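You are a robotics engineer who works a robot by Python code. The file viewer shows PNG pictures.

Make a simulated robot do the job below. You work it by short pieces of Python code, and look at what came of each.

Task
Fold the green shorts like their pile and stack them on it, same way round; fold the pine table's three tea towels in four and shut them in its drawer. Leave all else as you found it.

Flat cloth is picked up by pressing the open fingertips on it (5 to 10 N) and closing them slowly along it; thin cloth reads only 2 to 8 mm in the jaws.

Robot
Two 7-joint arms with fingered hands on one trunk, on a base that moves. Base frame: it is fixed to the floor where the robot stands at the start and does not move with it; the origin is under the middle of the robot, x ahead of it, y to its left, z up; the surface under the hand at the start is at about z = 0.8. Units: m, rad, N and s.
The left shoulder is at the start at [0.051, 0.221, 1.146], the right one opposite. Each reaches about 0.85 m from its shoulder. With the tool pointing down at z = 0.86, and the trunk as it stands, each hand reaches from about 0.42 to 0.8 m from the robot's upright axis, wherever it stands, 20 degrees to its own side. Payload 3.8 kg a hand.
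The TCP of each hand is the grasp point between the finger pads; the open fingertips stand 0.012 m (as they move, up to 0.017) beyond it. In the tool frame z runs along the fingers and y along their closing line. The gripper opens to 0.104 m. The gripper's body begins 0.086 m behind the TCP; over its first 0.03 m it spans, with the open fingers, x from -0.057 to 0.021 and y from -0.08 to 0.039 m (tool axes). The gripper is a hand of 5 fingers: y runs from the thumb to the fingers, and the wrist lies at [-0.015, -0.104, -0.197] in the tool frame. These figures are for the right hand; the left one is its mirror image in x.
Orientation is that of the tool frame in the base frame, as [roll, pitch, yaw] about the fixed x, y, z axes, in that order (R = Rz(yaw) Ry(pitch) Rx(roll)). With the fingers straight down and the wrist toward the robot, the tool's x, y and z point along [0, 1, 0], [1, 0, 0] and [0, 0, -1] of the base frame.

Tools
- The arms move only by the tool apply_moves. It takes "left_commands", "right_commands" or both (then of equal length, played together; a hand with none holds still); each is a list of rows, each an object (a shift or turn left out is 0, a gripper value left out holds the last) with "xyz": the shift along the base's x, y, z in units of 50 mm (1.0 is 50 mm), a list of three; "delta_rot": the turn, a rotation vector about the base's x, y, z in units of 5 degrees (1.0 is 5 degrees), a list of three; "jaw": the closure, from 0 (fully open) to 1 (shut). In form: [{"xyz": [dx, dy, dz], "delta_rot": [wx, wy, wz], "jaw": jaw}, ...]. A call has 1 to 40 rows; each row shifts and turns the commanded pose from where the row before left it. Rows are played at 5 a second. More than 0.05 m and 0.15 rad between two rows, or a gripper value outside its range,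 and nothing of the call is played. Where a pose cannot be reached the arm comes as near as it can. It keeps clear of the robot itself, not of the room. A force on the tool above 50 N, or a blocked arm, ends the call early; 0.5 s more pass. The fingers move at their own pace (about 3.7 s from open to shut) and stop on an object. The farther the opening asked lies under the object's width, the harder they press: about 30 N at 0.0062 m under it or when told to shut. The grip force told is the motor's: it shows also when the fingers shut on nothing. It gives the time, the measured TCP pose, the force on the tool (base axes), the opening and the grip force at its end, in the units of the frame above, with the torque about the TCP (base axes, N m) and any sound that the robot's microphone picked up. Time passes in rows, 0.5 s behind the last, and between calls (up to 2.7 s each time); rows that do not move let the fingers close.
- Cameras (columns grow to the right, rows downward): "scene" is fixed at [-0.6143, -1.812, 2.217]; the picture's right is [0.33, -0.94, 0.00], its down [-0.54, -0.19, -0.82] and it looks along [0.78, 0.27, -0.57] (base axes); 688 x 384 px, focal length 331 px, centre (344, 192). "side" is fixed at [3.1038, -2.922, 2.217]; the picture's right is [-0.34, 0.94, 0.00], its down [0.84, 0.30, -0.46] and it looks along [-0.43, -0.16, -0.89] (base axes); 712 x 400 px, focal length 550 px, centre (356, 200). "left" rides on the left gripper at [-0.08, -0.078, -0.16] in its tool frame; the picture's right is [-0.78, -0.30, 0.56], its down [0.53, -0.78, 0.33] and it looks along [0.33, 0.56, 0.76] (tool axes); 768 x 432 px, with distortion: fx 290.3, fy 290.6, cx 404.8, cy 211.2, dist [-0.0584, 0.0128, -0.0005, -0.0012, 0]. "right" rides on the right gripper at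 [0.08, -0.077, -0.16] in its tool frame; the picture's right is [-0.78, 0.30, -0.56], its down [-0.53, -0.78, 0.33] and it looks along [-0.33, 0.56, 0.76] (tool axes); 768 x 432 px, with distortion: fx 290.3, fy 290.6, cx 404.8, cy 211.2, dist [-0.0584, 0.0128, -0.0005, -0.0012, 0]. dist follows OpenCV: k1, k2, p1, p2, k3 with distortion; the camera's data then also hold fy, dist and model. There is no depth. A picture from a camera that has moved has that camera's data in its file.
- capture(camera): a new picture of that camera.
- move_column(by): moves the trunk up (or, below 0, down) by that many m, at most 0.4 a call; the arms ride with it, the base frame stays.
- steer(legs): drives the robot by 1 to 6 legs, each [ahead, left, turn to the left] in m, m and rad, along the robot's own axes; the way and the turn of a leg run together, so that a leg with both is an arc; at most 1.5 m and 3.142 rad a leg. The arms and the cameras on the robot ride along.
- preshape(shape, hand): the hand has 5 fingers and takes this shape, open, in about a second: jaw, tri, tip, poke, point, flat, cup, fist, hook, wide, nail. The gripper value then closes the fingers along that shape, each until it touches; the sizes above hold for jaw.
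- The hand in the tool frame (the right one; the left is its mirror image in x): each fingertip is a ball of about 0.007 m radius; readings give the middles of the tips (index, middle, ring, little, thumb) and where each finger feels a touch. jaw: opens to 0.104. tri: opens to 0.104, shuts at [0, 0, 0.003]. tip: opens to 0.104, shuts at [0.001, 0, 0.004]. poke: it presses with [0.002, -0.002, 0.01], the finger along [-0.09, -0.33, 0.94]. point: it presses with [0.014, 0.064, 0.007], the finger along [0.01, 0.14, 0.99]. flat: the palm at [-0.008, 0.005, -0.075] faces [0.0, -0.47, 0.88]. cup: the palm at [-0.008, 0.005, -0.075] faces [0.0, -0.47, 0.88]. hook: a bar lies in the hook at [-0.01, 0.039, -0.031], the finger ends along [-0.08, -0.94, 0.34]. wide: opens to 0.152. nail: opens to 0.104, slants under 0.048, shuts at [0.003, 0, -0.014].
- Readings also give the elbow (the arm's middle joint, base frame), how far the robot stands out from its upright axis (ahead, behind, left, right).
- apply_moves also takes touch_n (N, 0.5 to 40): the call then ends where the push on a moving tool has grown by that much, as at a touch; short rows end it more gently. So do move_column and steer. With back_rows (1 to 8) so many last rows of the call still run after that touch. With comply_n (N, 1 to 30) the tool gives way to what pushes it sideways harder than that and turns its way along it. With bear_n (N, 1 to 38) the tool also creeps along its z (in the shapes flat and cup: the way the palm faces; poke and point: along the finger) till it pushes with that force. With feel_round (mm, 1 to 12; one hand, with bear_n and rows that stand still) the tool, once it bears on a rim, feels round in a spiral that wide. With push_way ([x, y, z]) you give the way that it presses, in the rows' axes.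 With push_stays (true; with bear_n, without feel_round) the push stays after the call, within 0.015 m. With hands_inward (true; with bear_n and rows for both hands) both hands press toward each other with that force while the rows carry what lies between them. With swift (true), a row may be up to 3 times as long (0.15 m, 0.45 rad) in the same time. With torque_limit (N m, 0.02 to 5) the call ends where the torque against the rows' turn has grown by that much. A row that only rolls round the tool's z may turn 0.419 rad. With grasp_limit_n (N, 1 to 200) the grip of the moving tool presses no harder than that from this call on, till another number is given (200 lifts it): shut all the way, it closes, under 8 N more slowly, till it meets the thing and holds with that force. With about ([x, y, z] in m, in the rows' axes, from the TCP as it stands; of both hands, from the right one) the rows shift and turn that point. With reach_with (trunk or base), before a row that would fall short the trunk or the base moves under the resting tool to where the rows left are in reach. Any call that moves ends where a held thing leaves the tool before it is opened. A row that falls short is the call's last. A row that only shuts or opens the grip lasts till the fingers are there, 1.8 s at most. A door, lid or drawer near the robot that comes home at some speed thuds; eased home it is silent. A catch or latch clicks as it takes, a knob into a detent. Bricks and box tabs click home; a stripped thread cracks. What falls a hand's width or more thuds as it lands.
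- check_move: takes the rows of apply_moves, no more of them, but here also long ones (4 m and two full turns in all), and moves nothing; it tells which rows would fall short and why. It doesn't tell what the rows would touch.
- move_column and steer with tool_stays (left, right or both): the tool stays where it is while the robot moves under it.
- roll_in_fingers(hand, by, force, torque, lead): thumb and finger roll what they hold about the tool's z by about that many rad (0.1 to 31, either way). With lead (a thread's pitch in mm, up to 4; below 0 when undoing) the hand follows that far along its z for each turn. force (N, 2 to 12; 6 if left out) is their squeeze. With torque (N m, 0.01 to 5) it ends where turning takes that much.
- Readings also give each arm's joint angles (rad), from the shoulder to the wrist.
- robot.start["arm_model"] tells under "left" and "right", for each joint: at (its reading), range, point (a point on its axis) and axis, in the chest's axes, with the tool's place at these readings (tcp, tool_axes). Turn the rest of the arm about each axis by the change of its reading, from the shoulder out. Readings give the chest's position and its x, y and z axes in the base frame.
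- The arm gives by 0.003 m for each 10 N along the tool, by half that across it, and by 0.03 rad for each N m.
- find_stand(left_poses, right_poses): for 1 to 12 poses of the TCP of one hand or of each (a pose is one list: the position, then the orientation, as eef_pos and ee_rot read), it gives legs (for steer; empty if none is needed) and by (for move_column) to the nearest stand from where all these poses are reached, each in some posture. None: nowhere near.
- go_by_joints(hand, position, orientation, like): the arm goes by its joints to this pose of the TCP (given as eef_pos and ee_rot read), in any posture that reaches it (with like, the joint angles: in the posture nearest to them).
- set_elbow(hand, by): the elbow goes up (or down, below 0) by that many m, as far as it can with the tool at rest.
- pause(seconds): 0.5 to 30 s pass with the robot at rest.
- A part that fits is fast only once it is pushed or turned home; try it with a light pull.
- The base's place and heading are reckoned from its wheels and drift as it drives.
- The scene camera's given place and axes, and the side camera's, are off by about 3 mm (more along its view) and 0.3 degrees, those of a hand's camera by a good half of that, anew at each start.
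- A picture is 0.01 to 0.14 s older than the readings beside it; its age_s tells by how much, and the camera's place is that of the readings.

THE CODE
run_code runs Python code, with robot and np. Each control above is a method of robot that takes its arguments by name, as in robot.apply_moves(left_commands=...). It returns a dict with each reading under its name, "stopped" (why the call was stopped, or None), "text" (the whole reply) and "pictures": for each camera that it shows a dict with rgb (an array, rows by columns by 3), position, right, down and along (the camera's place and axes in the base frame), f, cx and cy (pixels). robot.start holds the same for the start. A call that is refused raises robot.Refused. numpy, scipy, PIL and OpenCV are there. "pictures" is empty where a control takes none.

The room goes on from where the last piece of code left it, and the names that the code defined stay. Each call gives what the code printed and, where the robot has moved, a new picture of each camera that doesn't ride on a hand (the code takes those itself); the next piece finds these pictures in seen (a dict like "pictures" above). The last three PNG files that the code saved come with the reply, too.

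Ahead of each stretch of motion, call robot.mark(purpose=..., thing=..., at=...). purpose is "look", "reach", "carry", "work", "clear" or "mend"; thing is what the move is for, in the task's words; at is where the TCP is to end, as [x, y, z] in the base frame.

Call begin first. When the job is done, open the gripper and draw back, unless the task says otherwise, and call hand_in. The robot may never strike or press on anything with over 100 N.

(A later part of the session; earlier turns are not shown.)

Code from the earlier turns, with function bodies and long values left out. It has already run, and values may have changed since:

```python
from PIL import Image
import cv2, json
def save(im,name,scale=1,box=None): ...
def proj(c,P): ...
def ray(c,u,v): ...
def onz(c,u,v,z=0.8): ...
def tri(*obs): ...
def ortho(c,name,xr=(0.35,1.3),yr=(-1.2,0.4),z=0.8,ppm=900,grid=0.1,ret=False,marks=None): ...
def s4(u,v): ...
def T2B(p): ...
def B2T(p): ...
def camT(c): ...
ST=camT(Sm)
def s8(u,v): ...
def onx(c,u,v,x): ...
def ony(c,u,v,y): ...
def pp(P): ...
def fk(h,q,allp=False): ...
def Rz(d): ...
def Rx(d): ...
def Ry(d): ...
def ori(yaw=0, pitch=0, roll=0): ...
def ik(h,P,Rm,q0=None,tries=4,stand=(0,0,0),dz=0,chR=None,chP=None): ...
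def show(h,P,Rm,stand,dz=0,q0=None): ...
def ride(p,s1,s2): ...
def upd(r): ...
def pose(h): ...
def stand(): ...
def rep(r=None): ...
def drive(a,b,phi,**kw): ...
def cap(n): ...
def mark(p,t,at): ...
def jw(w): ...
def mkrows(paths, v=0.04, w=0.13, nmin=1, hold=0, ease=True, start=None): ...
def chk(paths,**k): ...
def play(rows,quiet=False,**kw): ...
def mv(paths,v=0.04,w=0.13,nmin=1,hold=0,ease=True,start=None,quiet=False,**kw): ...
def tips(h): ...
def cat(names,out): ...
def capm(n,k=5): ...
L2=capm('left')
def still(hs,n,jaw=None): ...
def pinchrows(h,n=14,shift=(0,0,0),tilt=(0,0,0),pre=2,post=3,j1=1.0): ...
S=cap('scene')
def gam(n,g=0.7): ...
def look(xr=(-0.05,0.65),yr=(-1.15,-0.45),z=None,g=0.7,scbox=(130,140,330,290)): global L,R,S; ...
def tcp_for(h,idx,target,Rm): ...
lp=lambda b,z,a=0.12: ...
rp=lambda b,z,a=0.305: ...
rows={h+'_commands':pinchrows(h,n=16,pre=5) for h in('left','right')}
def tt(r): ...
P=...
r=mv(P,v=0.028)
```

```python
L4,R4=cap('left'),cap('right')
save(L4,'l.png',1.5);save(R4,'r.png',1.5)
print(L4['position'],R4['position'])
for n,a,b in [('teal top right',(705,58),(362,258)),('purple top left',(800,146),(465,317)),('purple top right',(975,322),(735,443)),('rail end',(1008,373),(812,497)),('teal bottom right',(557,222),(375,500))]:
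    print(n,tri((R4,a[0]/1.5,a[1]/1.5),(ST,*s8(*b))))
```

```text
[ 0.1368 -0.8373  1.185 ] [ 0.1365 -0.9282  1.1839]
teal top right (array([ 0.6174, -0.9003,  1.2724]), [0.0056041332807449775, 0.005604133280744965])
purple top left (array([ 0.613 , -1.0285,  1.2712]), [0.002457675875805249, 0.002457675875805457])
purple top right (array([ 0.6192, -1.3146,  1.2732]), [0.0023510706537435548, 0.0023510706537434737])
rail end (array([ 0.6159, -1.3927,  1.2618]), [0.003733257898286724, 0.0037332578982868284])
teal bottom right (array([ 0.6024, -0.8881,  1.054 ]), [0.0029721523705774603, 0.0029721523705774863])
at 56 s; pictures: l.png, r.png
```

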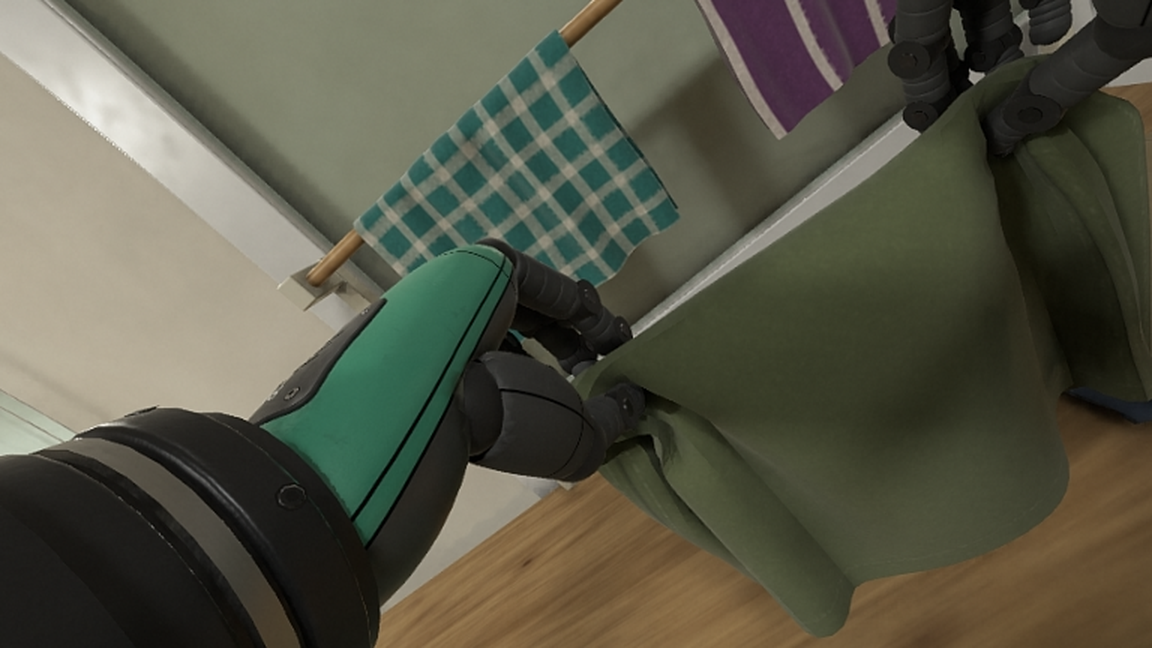

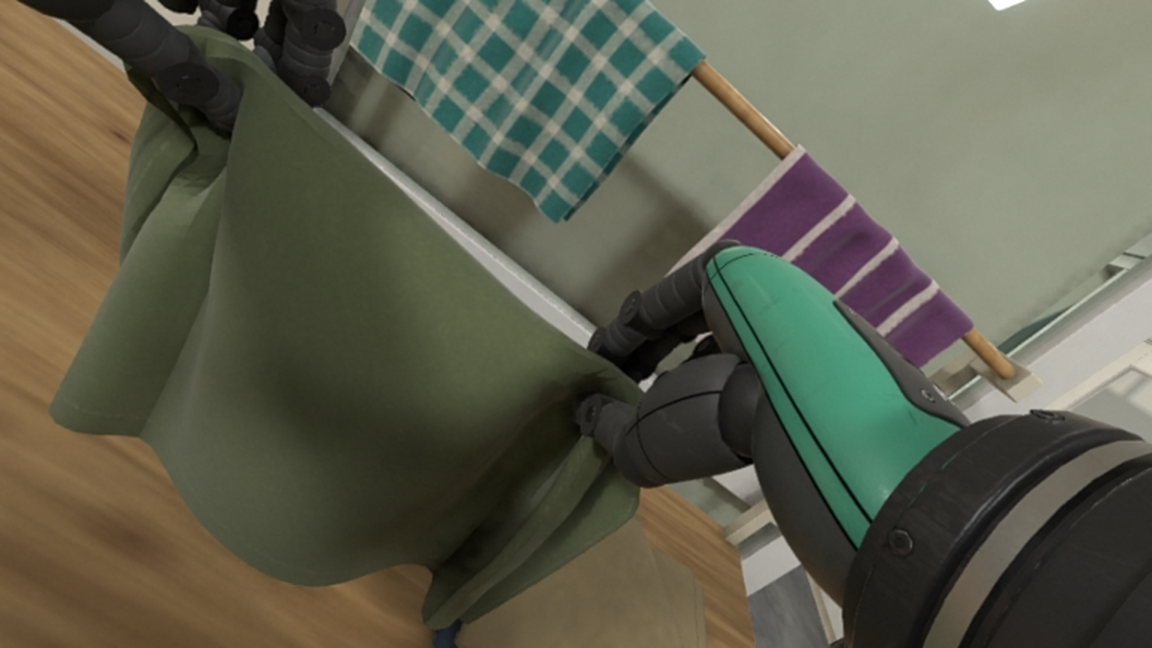

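```python
for a in(0.30,0.315,0.33): print(onx(S,185+518/8-.5,150+612/8-.5,a),onx(S,185+480/8-.5,150+598/8-.5,a))
def pair(c,z,rot=0,d=0.186,pitch=45,yaw=12,jaw=None):
    e=Rz(rot)@np.array([0,d/2,0]); C=np.array([c[0],c[1],z])
    return (C+e,ori(rot-yaw,pitch),jaw),(C-e,ori(rot+yaw,pitch),jaw)
def pp2(lst): return {'left':[x[0] for x in lst],'right':[x[1] for x in lst]}
P=pp2([pair((0.43,-1.06),1.098,2,pitch=42),pair((0.555,-1.152),1.092,3,pitch=45)])
chk(P,v=0.03)
P2=pp2([pair((0.43,-1.06),1.098,2,pitch=42),pair((0.575,-1.152),1.08,3,pitch=45),pair((0.47,-1.158),0.97,3),pair((0.36,-1.164),0.85,3)])
chk(P2,v=0.03)
```

```text
[ 0.3    -1.0368  0.9105] [ 0.3    -0.9813  0.8927]
[ 0.315  -1.0075  0.8842] [ 0.315  -0.9508  0.866 ]
[ 0.33   -0.9782  0.8579] [ 0.33   -0.9204  0.8394]
14 rows; every row is in reach
left fingertips at the last pose, as now bent (base frame): [[0.873, -0.903, 1.1], [0.882, -0.885, 1.1], [0.886, -0.866, 1.098], [0.887, -0.85, 1.107], [0.863, -0.889, 1.091]]
right fingertips at the last pose, as now bent (base frame): [[0.814, -1.057, 1.098], [0.81, -1.073, 1.098], [0.802, -1.089, 1.095], [0.79, -1.104, 1.104], [0.799, -1.059, 1.088]]
25 rows; every row is in reach
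left fingertips at the last pose, as now bent (base frame): [[0.689, -0.837, 0.858], [0.698, -0.819, 0.858], [0.702, -0.801, 0.856], [0.703, -0.784, 0.866], [0.679, -0.824, 0.849]]
right fingertips at the last pose, as now bent (base frame): [[0.63, -0.99, 0.856], [0.627, -1.007, 0.856], [0.618, -1.023, 0.853], [0.606, -1.037, 0.862], [0.615, -0.993, 0.846]]
at 56 s; pictures: scene, side
```

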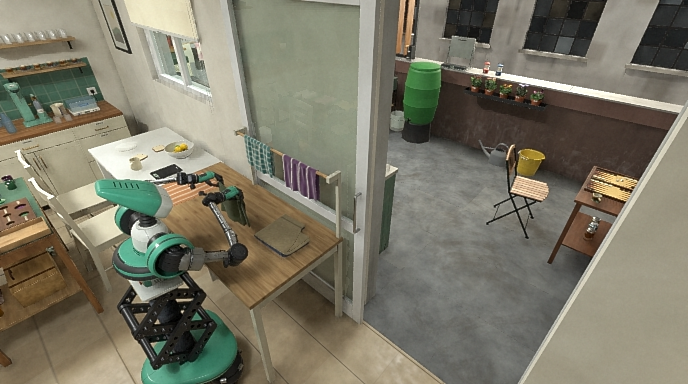

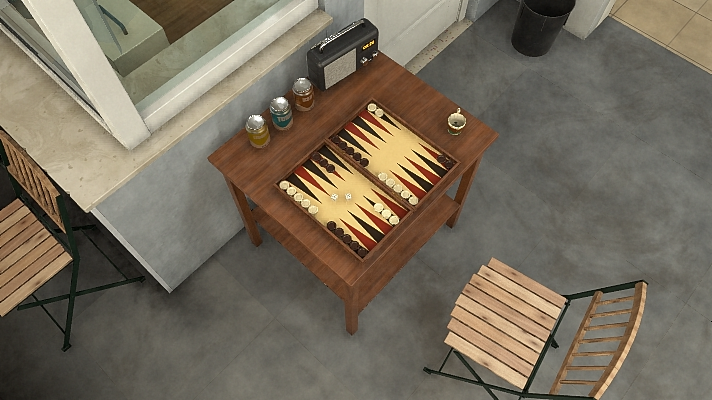

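```python
P=pp2([pair((0.43,-1.06),1.10,2,pitch=42),pair((0.568,-1.152),1.092,3,pitch=45)])
r=mv(P,v=0.03)
L=cap('left');R=cap('right');S=capm('scene',3)
save(L,'l.png',1.5);save(R,'r.png',1.5)
save(S,'a.png',9,(225,150,345,265));gam('a.png',0.7)
```

```text
left p [ 0.5633 -1.0586  1.0917] z [ 0.7  -0.11 -0.71] y [ 0.7  -0.11  0.71] F [-0.2 -0.6 -1.3] w 0.0075 g 29.6 elb [ 0.12 -0.79  1.11] q [ 1.56  0.16 -1.25  1.01  0.12 -0.74  1.16]
right p [ 0.5724 -1.2446  1.092 ] z [ 0.69  0.18 -0.7 ] y [0.68 0.18 0.71] F [ 0.4  0.3 -1.6] w 0.0037 g 29.9 elb [ 0.06 -1.38  1.07] q [ 1.34  0.55 -0.79  1.09  0.91 -0.45  0.08]
t 59.4 stand [-0.235 -1.021 -1.674] chest [0.1741, -0.5456, 1.1518]
left joints allow a turn about the tool's z of: [0.524, -0.873]|right joints allow a turn about the tool's z of: [1.745, 0.0]
at 60 s; pictures: scene, side, l.png, r.png, a.png
```

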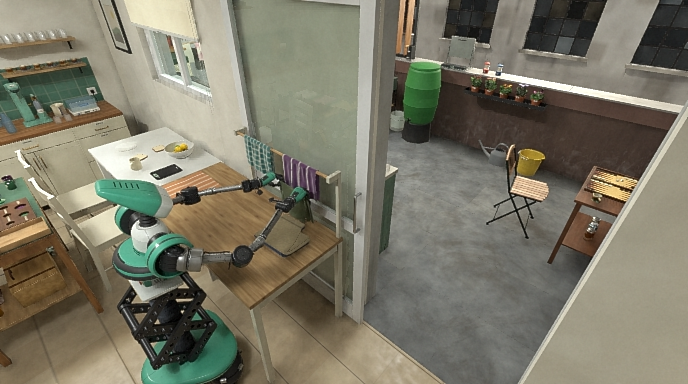

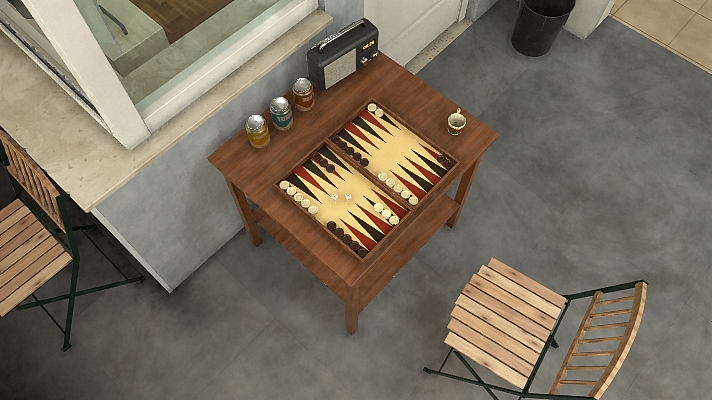

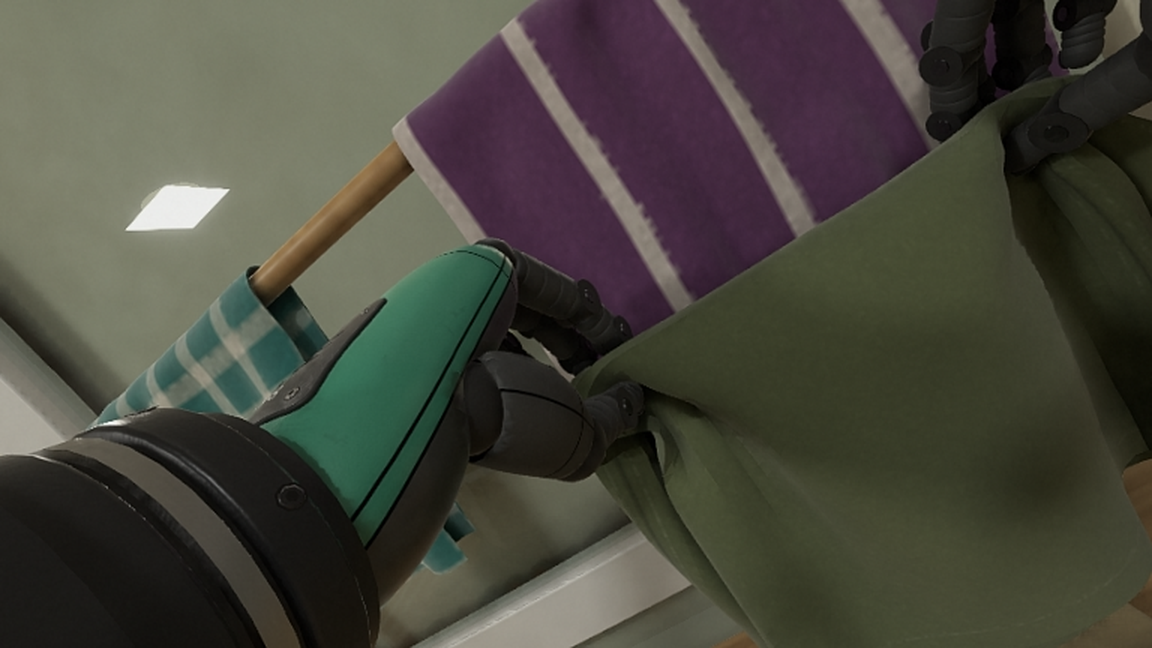

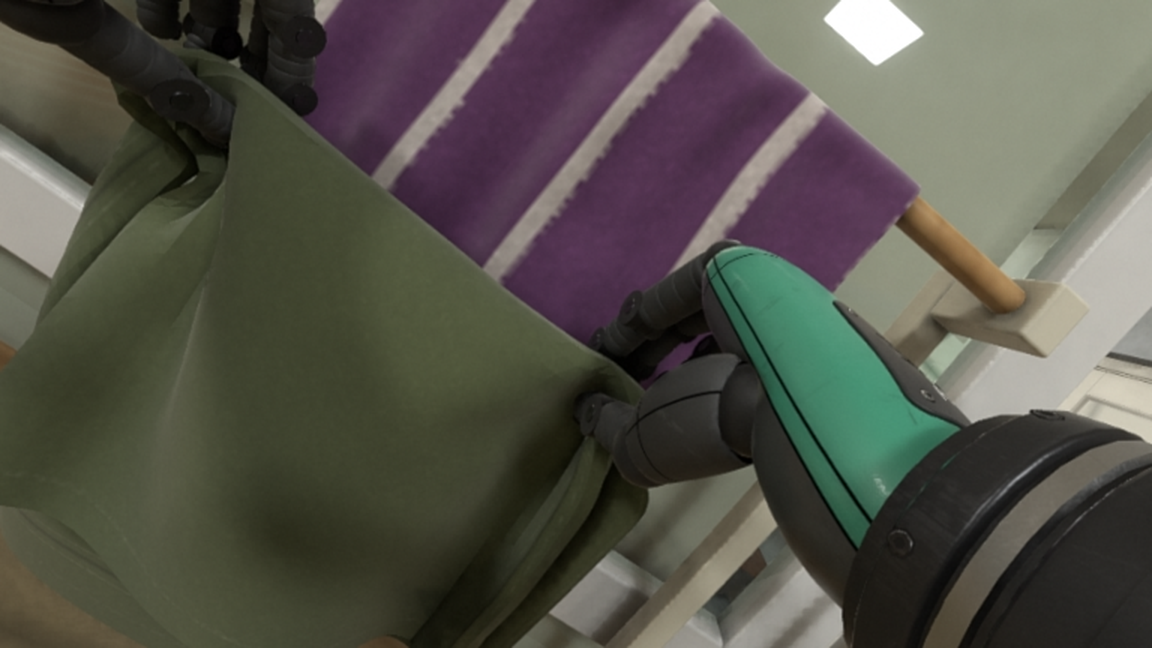

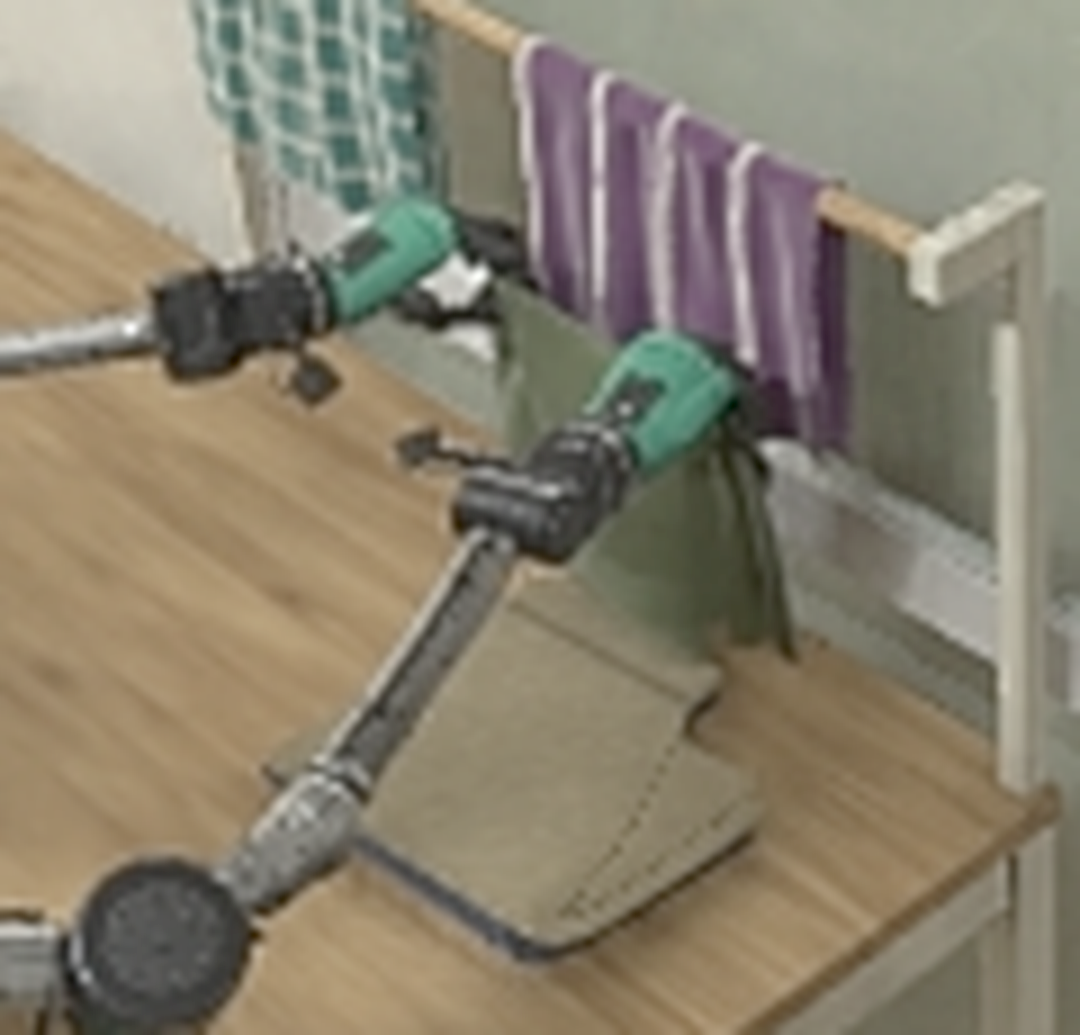

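```python
P=pp2([pair((0.556,-1.153),1.065,3),pair((0.538,-1.155),1.015,3),pair((0.492,-1.158),0.955,3)])
r=mv(P,v=0.02)
L=cap('left');R=cap('right');S=capm('scene',3)
save(L,'l.png',1.5);save(R,'r.png',1.5);gam('l.png');gam('r.png')
save(S,'a.png',9,(225,150,345,265));gam('a.png',0.7)
```

```text
left p [ 0.4874 -1.0653  0.9556] z [ 0.7  -0.1  -0.71] y [ 0.7  -0.11  0.71] F [ 0.1 -0.5 -0.4] w 0.0075 g 29.9 elb [ 0.09 -0.75  1.03] q [ 1.29  0.3  -1.35  1.37 -0.24 -0.91  1.46]
right p [ 0.4963 -1.2513  0.9553] z [ 0.68  0.19 -0.71] y [0.69 0.18 0.7 ] F [ 0.3  0.1 -0.6] w 0.0037 g 30.1 elb [-0.02 -1.42  0.98] q [ 0.87  0.69 -0.64  1.45  0.61 -0.34  0.31]
t 65.0 stand [-0.235 -1.021 -1.674] chest [0.1745, -0.5459, 1.1505]
left joints allow a turn about the tool's z of: [2.269, -1.745]|right joints allow a turn about the tool's z of: [3.316, -0.175]
at 65 s; pictures: scene, side, l.png, r.png, a.png
```

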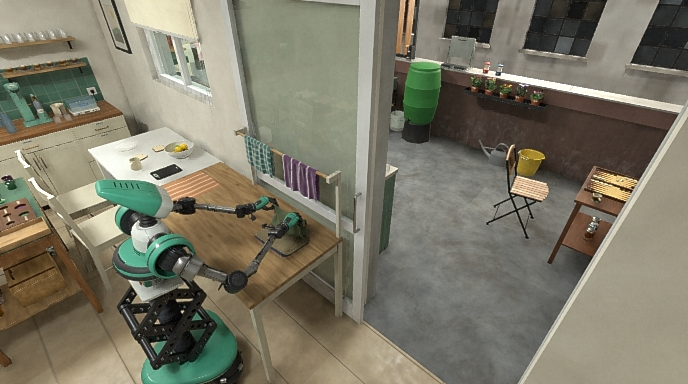

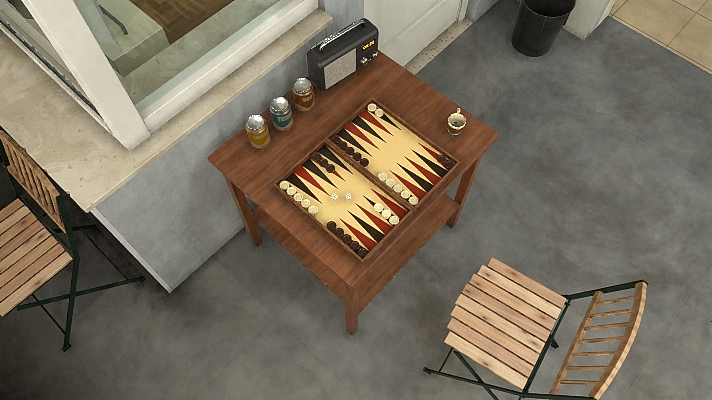

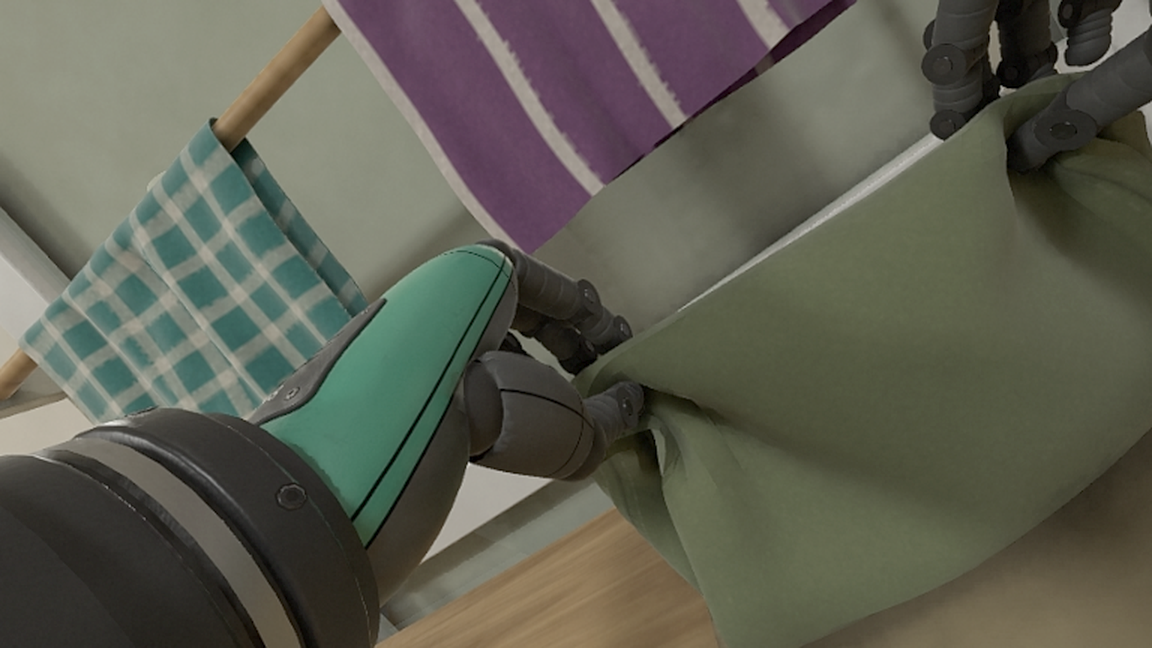

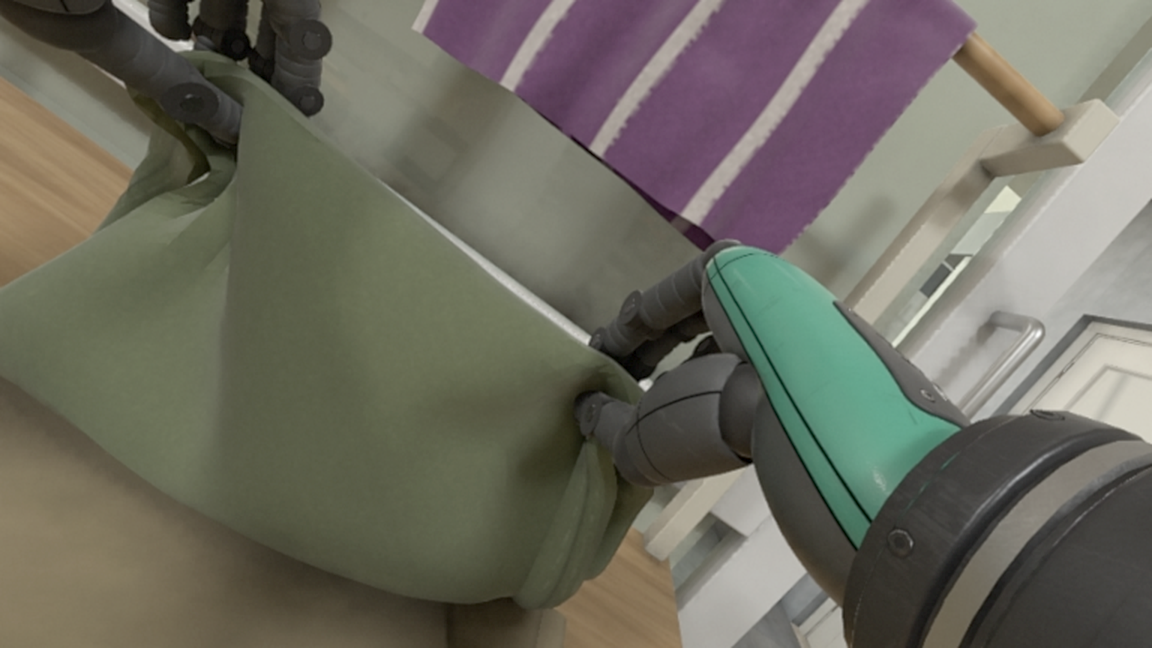

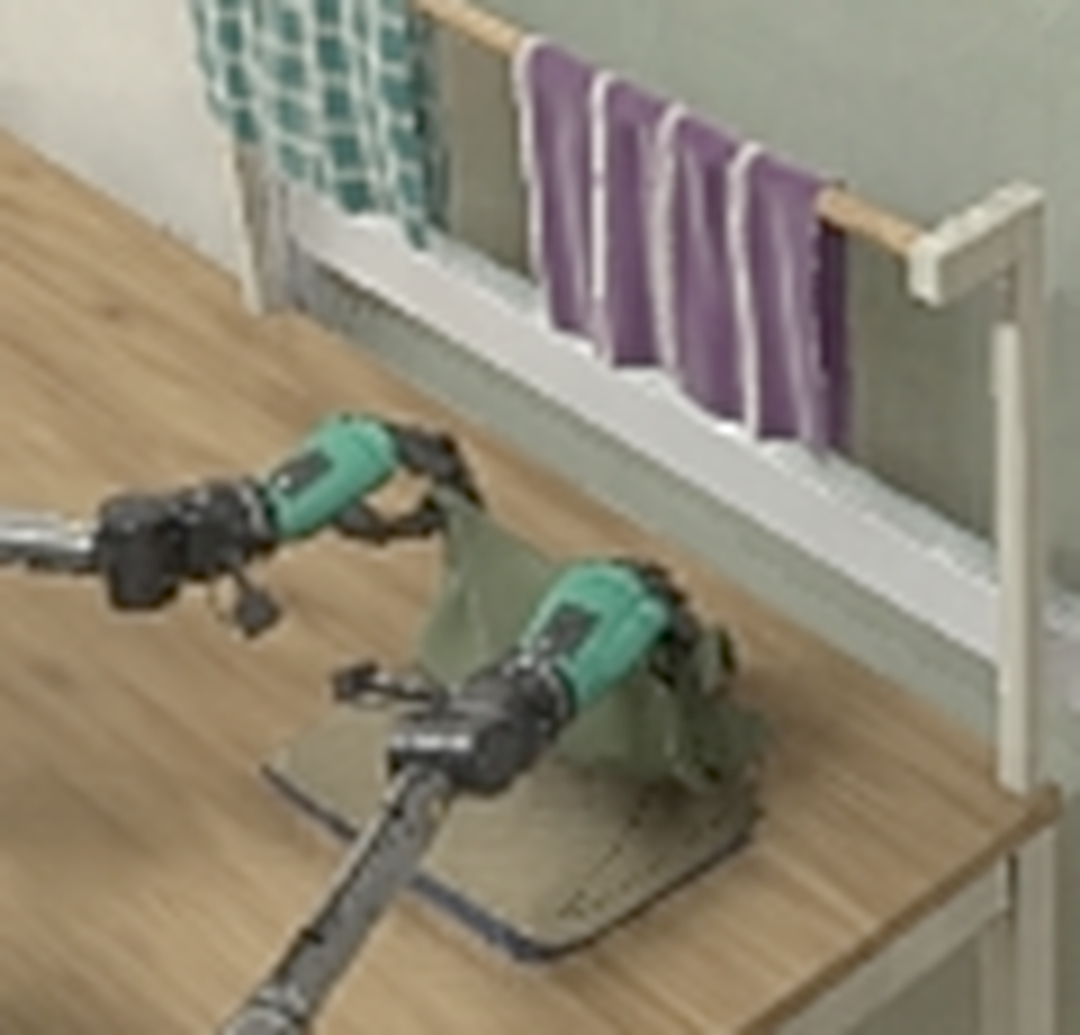

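```python
P=pp2([pair((0.42,-1.161),0.895,3),pair((0.358,-1.163),0.858,3)])
r=mv(P,v=0.02)
L=cap('left');R=cap('right');S=capm('scene',3)
save(L,'l.png',1.5);save(R,'r.png',1.5);gam('l.png');gam('r.png')
save(S,'a.png',12,(240,195,335,270));gam('a.png',0.7)
```

```text
left p [ 0.3522 -1.0694  0.8578] z [ 0.7  -0.11 -0.7 ] y [ 0.69 -0.11  0.71] F [-0.2 -0.3  0.3] w 0.0075 g 30.4 elb [ 0.04 -0.71  0.97] q [ 1.02  0.43 -1.47  1.73 -0.54 -1.16  1.61]
right p [ 0.3627 -1.2558  0.8577] z [ 0.69  0.18 -0.7 ] y [0.68 0.18 0.71] F [ 0.9  0.3 -0.6] w 0.0037 g 29.9 elb [-0.15 -1.42  0.92] q [ 0.18  0.69 -0.26  1.86  0.26 -0.25  0.4 ]
t 67.6 stand [-0.235 -1.021 -1.674] chest [0.1743, -0.5458, 1.1506]
left joints allow a turn about the tool's z of: [6.109, -2.094]|right joints allow a turn about the tool's z of: [0.873, -5.061]
at 68 s; pictures: scene, side, l.png, r.png, a.png
```

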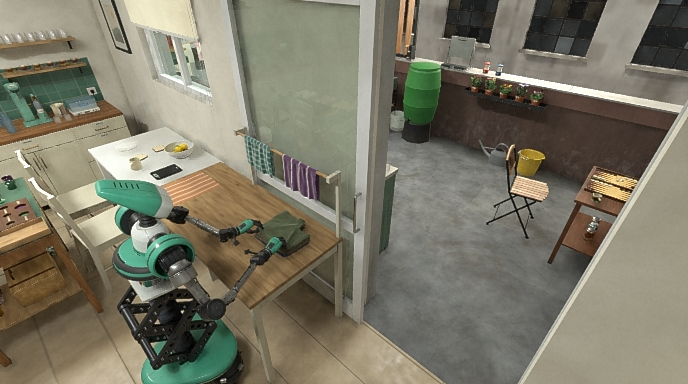

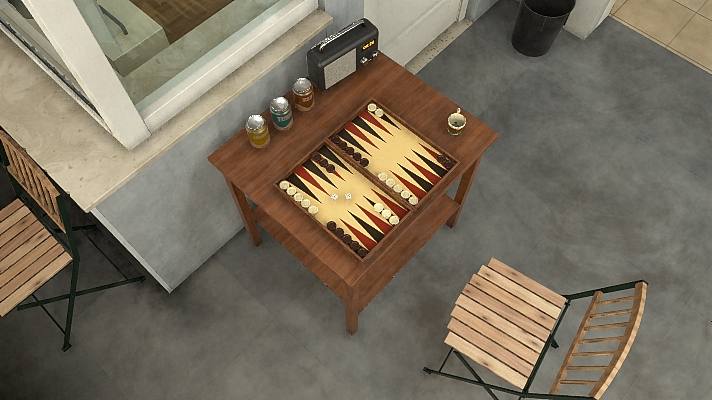

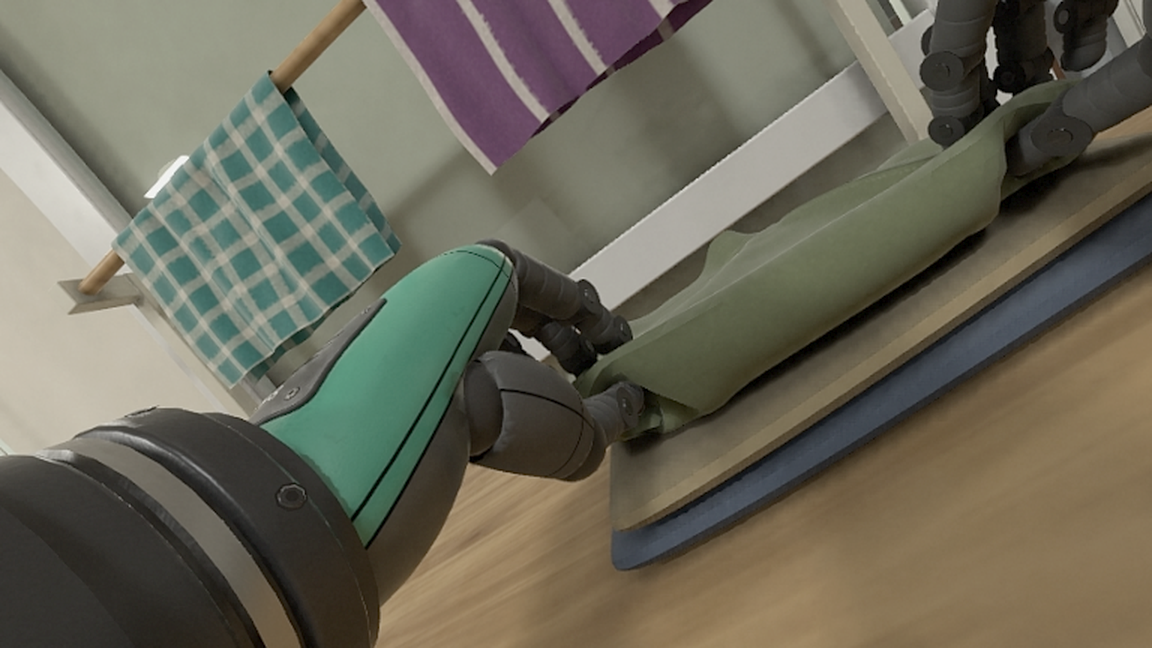

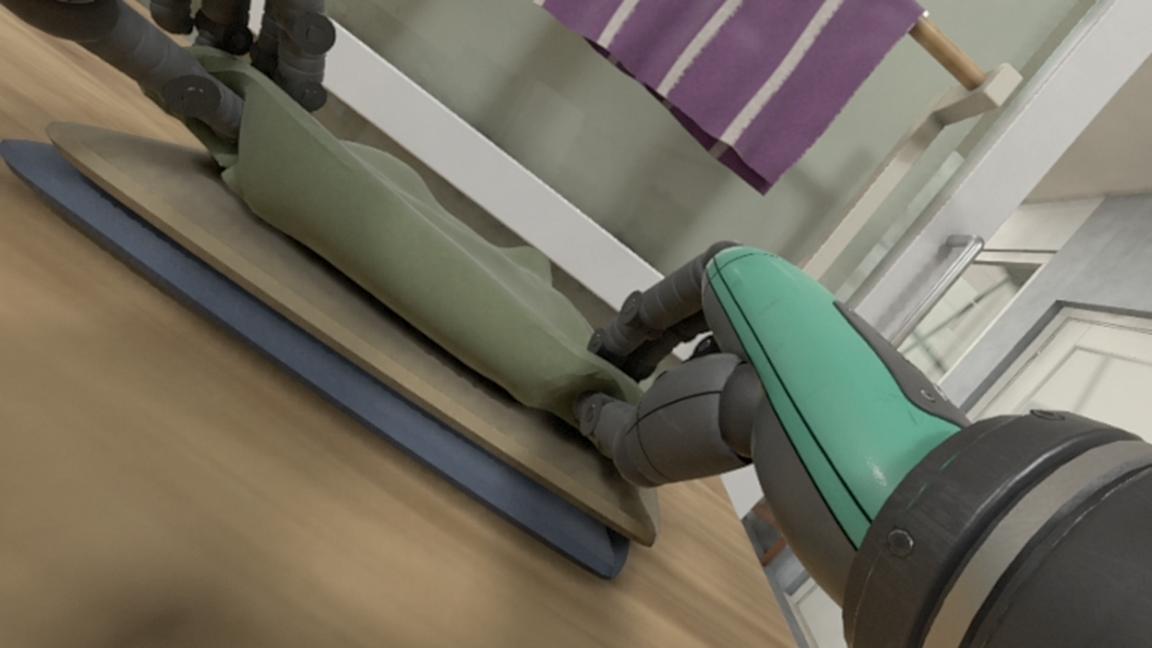

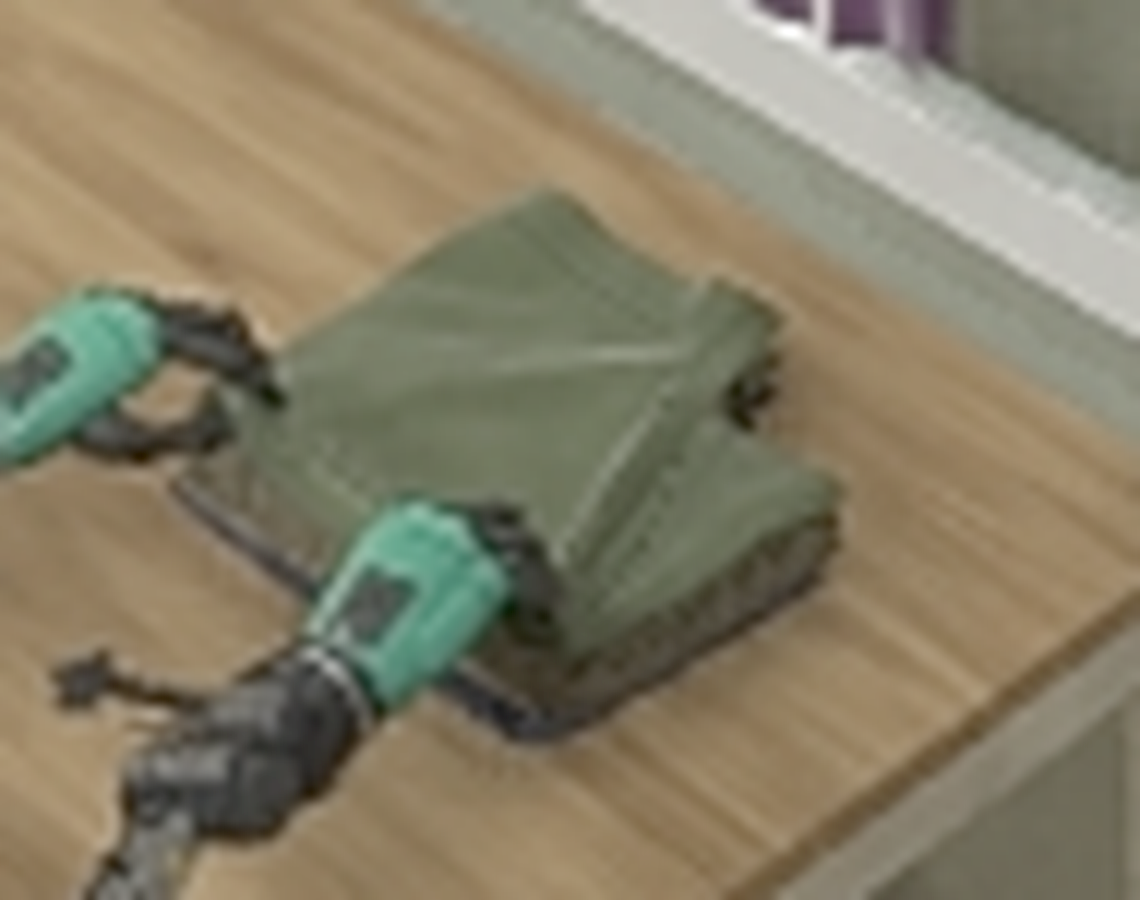

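```python
print('khaki NL',tri((L,617/1.5,528/1.5),(R,47/1.5,127/1.5)),'navy NL',tri((L,617/1.5,565/1.5),(R,2/1.5,147/1.5)))
print('khaki NR',onz(R,655/1.5,543/1.5,0.822),'navy NR',onz(R,612/1.5,577/1.5,0.805))
r=mv(pp2([pair((0.35,-1.163),0.849,3,pitch=48)]),v=0.01,quiet=True)
mark('clear','green shorts',[0.26,-1.25,0.93])
P=pp2([pair((0.347,-1.163),0.853,3,pitch=48,jaw=jw(0.035))])
r=mv(P,nmin=6,ease=False,quiet=True)
P=pp2([pair((0.305,-1.163),0.875,3,pitch=46,jaw=jw(0.05)),pair((0.25,-1.15),0.97,3,pitch=35,jaw=jw(0.06))])
r=mv(P,v=0.028)
look((0.2,0.7),(-1.4,-0.9),z=0.835)
save(S,'a.png',12,(240,195,335,270));gam('a.png',0.7)
cat(['c.png'],'c.png')
```

```text
khaki NL (array([ 0.317 , -1.0491,  0.829 ]), [0.003493591092097817, 0.003493591092097992]) navy NL (array([ 0.3186, -1.0379,  0.8135]), [0.0030177866307832014, 0.0030177866307831715])
khaki NR [ 0.3501 -1.3141  0.822 ] navy NR [ 0.3376 -1.3032  0.805 ]
left joints allow a turn about the tool's z of: [2.094, -1.92]|right joints allow a turn about the tool's z of: [0.698, -4.887]
left joints allow a turn about the tool's z of: [2.094, -1.92]|right joints allow a turn about the tool's z of: [0.698, -4.887]
left p [ 0.2452 -1.0567  0.9695] z [ 0.57 -0.09 -0.82] y [ 0.81 -0.13  0.57] F [ 0.1 -0.2 -0.2] w 0.0588 g 0.0 elb [ 0.05 -0.69  0.99] q [ 1.08  0.49 -1.31  2.26 -0.16 -1.59  1.27]
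right p [ 0.2544 -1.2427  0.966 ] z [ 0.55  0.15 -0.82] y [0.79 0.22 0.57] F [ 0.2  0.2 -0.4] w 0.0602 g 0.0 elb [-0.2  -1.48  0.98] q [-0.06  0.96  0.06  2.43  0.48 -0.75  0.55]
t 72.5 stand [-0.235 -1.021 -1.674] chest [0.1741, -0.5457, 1.1508]
left joints allow a turn about the tool's z of: [4.712, -1.047]|right joints allow a turn about the tool's z of: [1.92, -0.524]
at 72 s; pictures: scene, side, r.png, a.png, c.png
```

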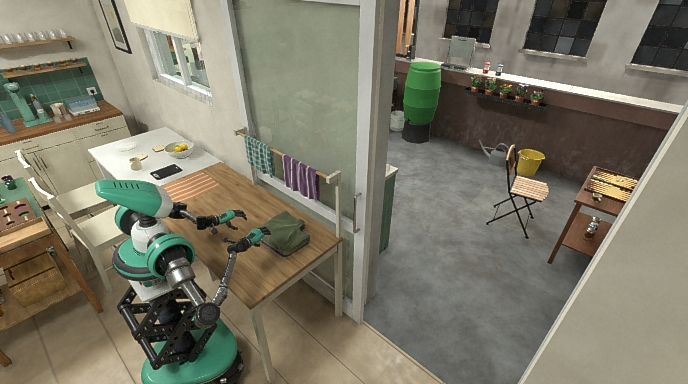

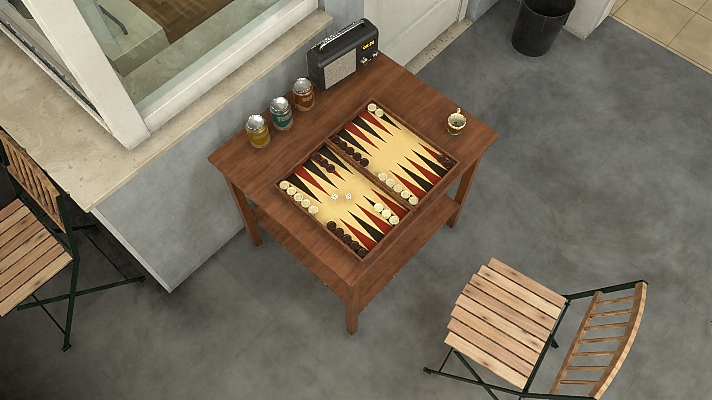

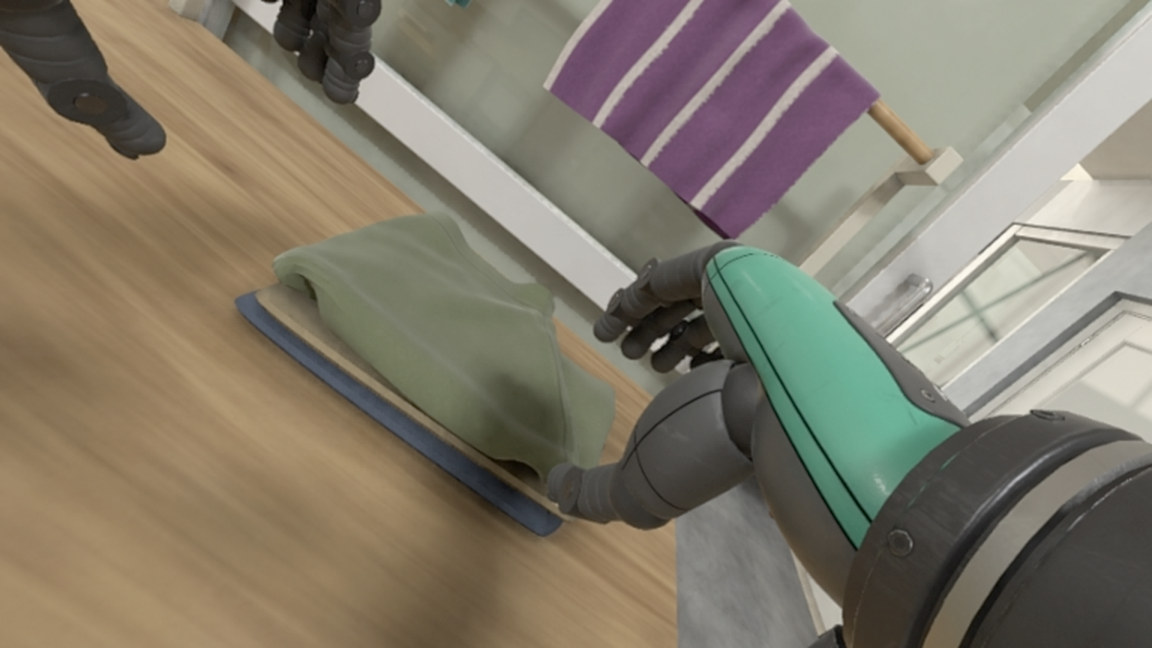

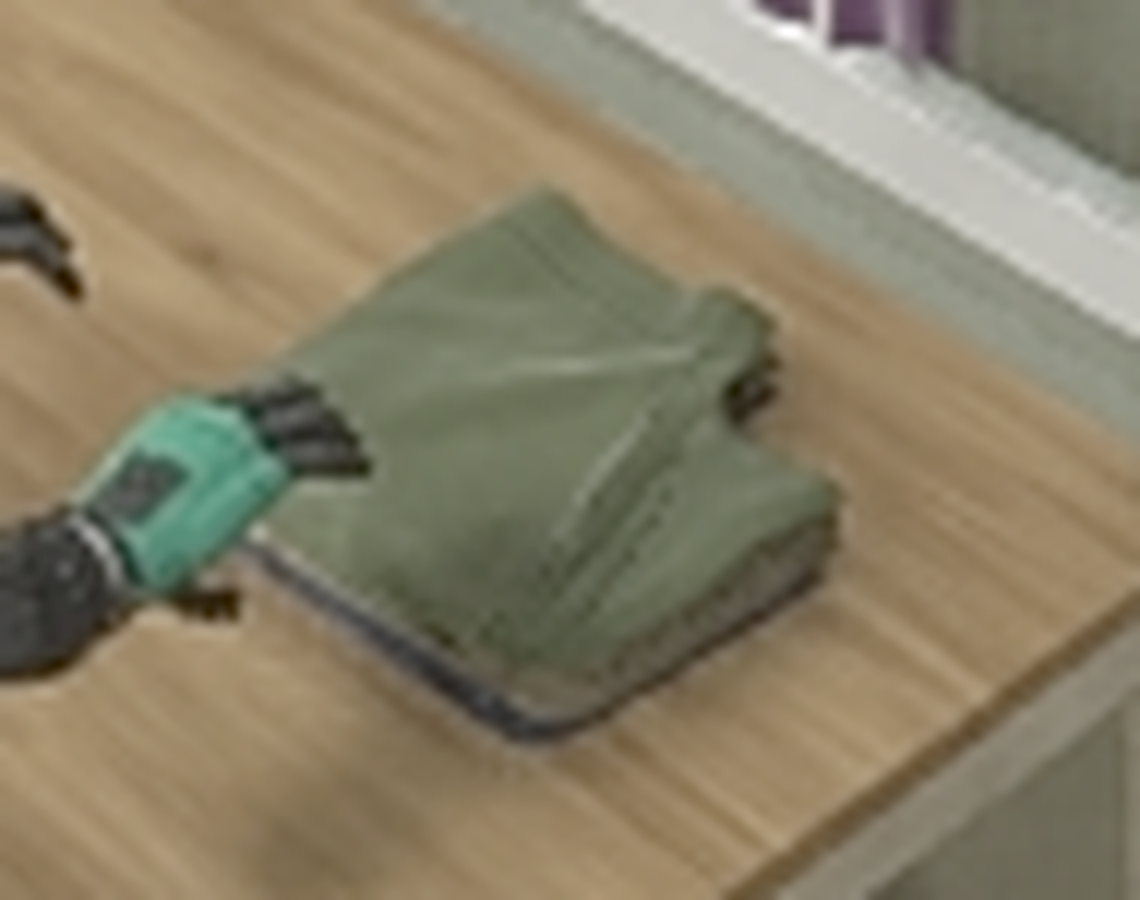

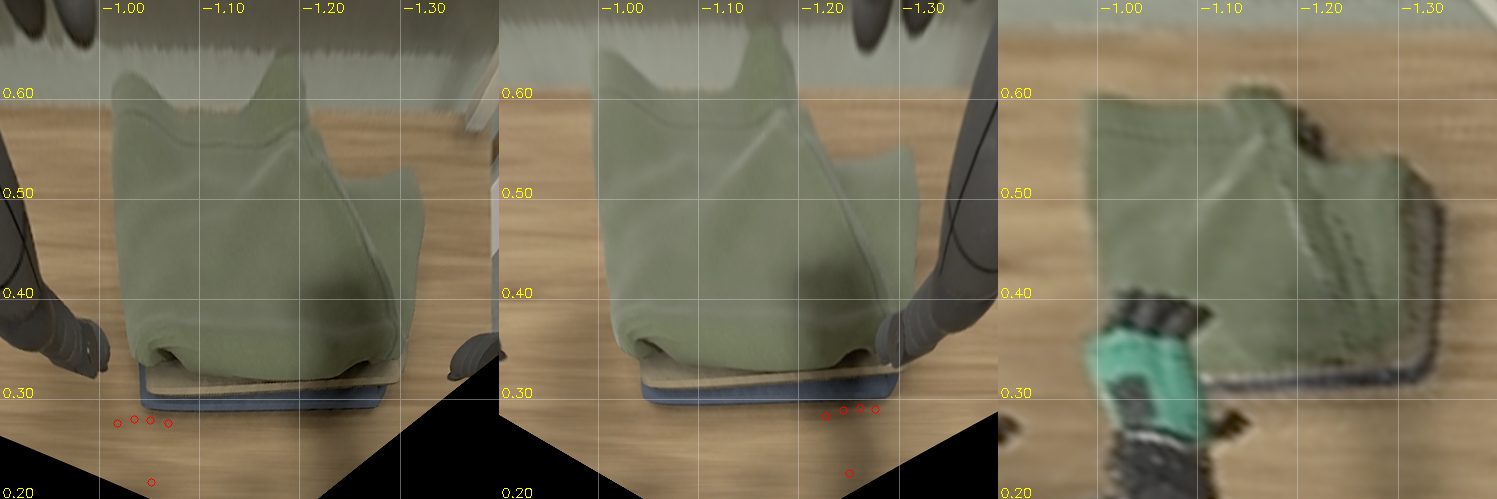

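```python
L5,R5=L,R
save(L5,'l.png',1.5)
# base outline in the robot frame from an earlier left picture
s=(-0.267,-0.664,33.219)
def rel(p,s): return Rz(-s[2])@(np.array(p)-[s[0],s[1],0])
for (u,v) in [(803,250),(815,295),(900,357),(1020,410),(1100,422),(1150,415)]:
    print('shell',[np.round(rel(onz(L2,u/1.5,v/1.5,z),s)[:2],3) for z in(0.15,0.22)])
for (u,v) in [(797,260),(825,312),(1025,432),(1100,447),(1140,447)]:
    print('wheel',[np.round(rel(onz(L2,u/1.5,v/1.5,z),s)[:2],3) for z in(0.05,0.1)])
print('leg right', onx(ST,110+585/4,110+830/4,0.025), onz(ST,272,384,0.0), onz(ST,110+915/4,110+825/4,0))
im=np.array(Image.fromarray(S['rgb']).crop((100,250,300,384)).resize((200*6,134*6),Image.LANCZOS))
st=stand(); t=np.linspace(0,2*np.pi,80)
for rad,z,col in((0.33,0.08,(255,0,255)),):
    uv=proj(S,np.stack([st[0]+rad*np.cos(t),st[1]+rad*np.sin(t),0*t+z],1)); cv2.polylines(im,[((uv+0.5-[100,250])*6).astype(int)],True,col,1)
uv=proj(S,np.array([[0.025,-1.42,0.0],[0.025,-1.42,0.75]])); cv2.polylines(im,[((uv+0.5-[100,250])*6).astype(int)],True,(255,0,0),1)
Image.fromarray(im).save('a.png')
```

```text
shell [array([ 0.118, -0.281]), array([ 0.141, -0.248])]
shell [array([ 0.189, -0.201]), array([ 0.206, -0.174])]
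shell [array([ 0.212, -0.011]), array([0.227, 0.   ])]
shell [array([0.191, 0.164]), array([0.207, 0.161])]
shell [array([0.151, 0.24 ]), array([0.17 , 0.232])]
shell [array([0.111, 0.273]), array([0.134, 0.262])]
wheel [array([ 0.114, -0.324]), array([ 0.129, -0.301])]
wheel [array([ 0.188, -0.198]), array([ 0.199, -0.181])]
wheel [array([0.195, 0.191]), array([0.205, 0.188])]
wheel [array([0.157, 0.271]), array([0.169, 0.264])]
wheel [array([0.129, 0.304]), array([0.142, 0.295])]
leg right [ 0.025  -1.44    0.6875] [ 0.018  -1.4457  0.    ] [ 0.6675 -1.4229  0.    ]
at 72 s; pictures: l.png, a.png
```

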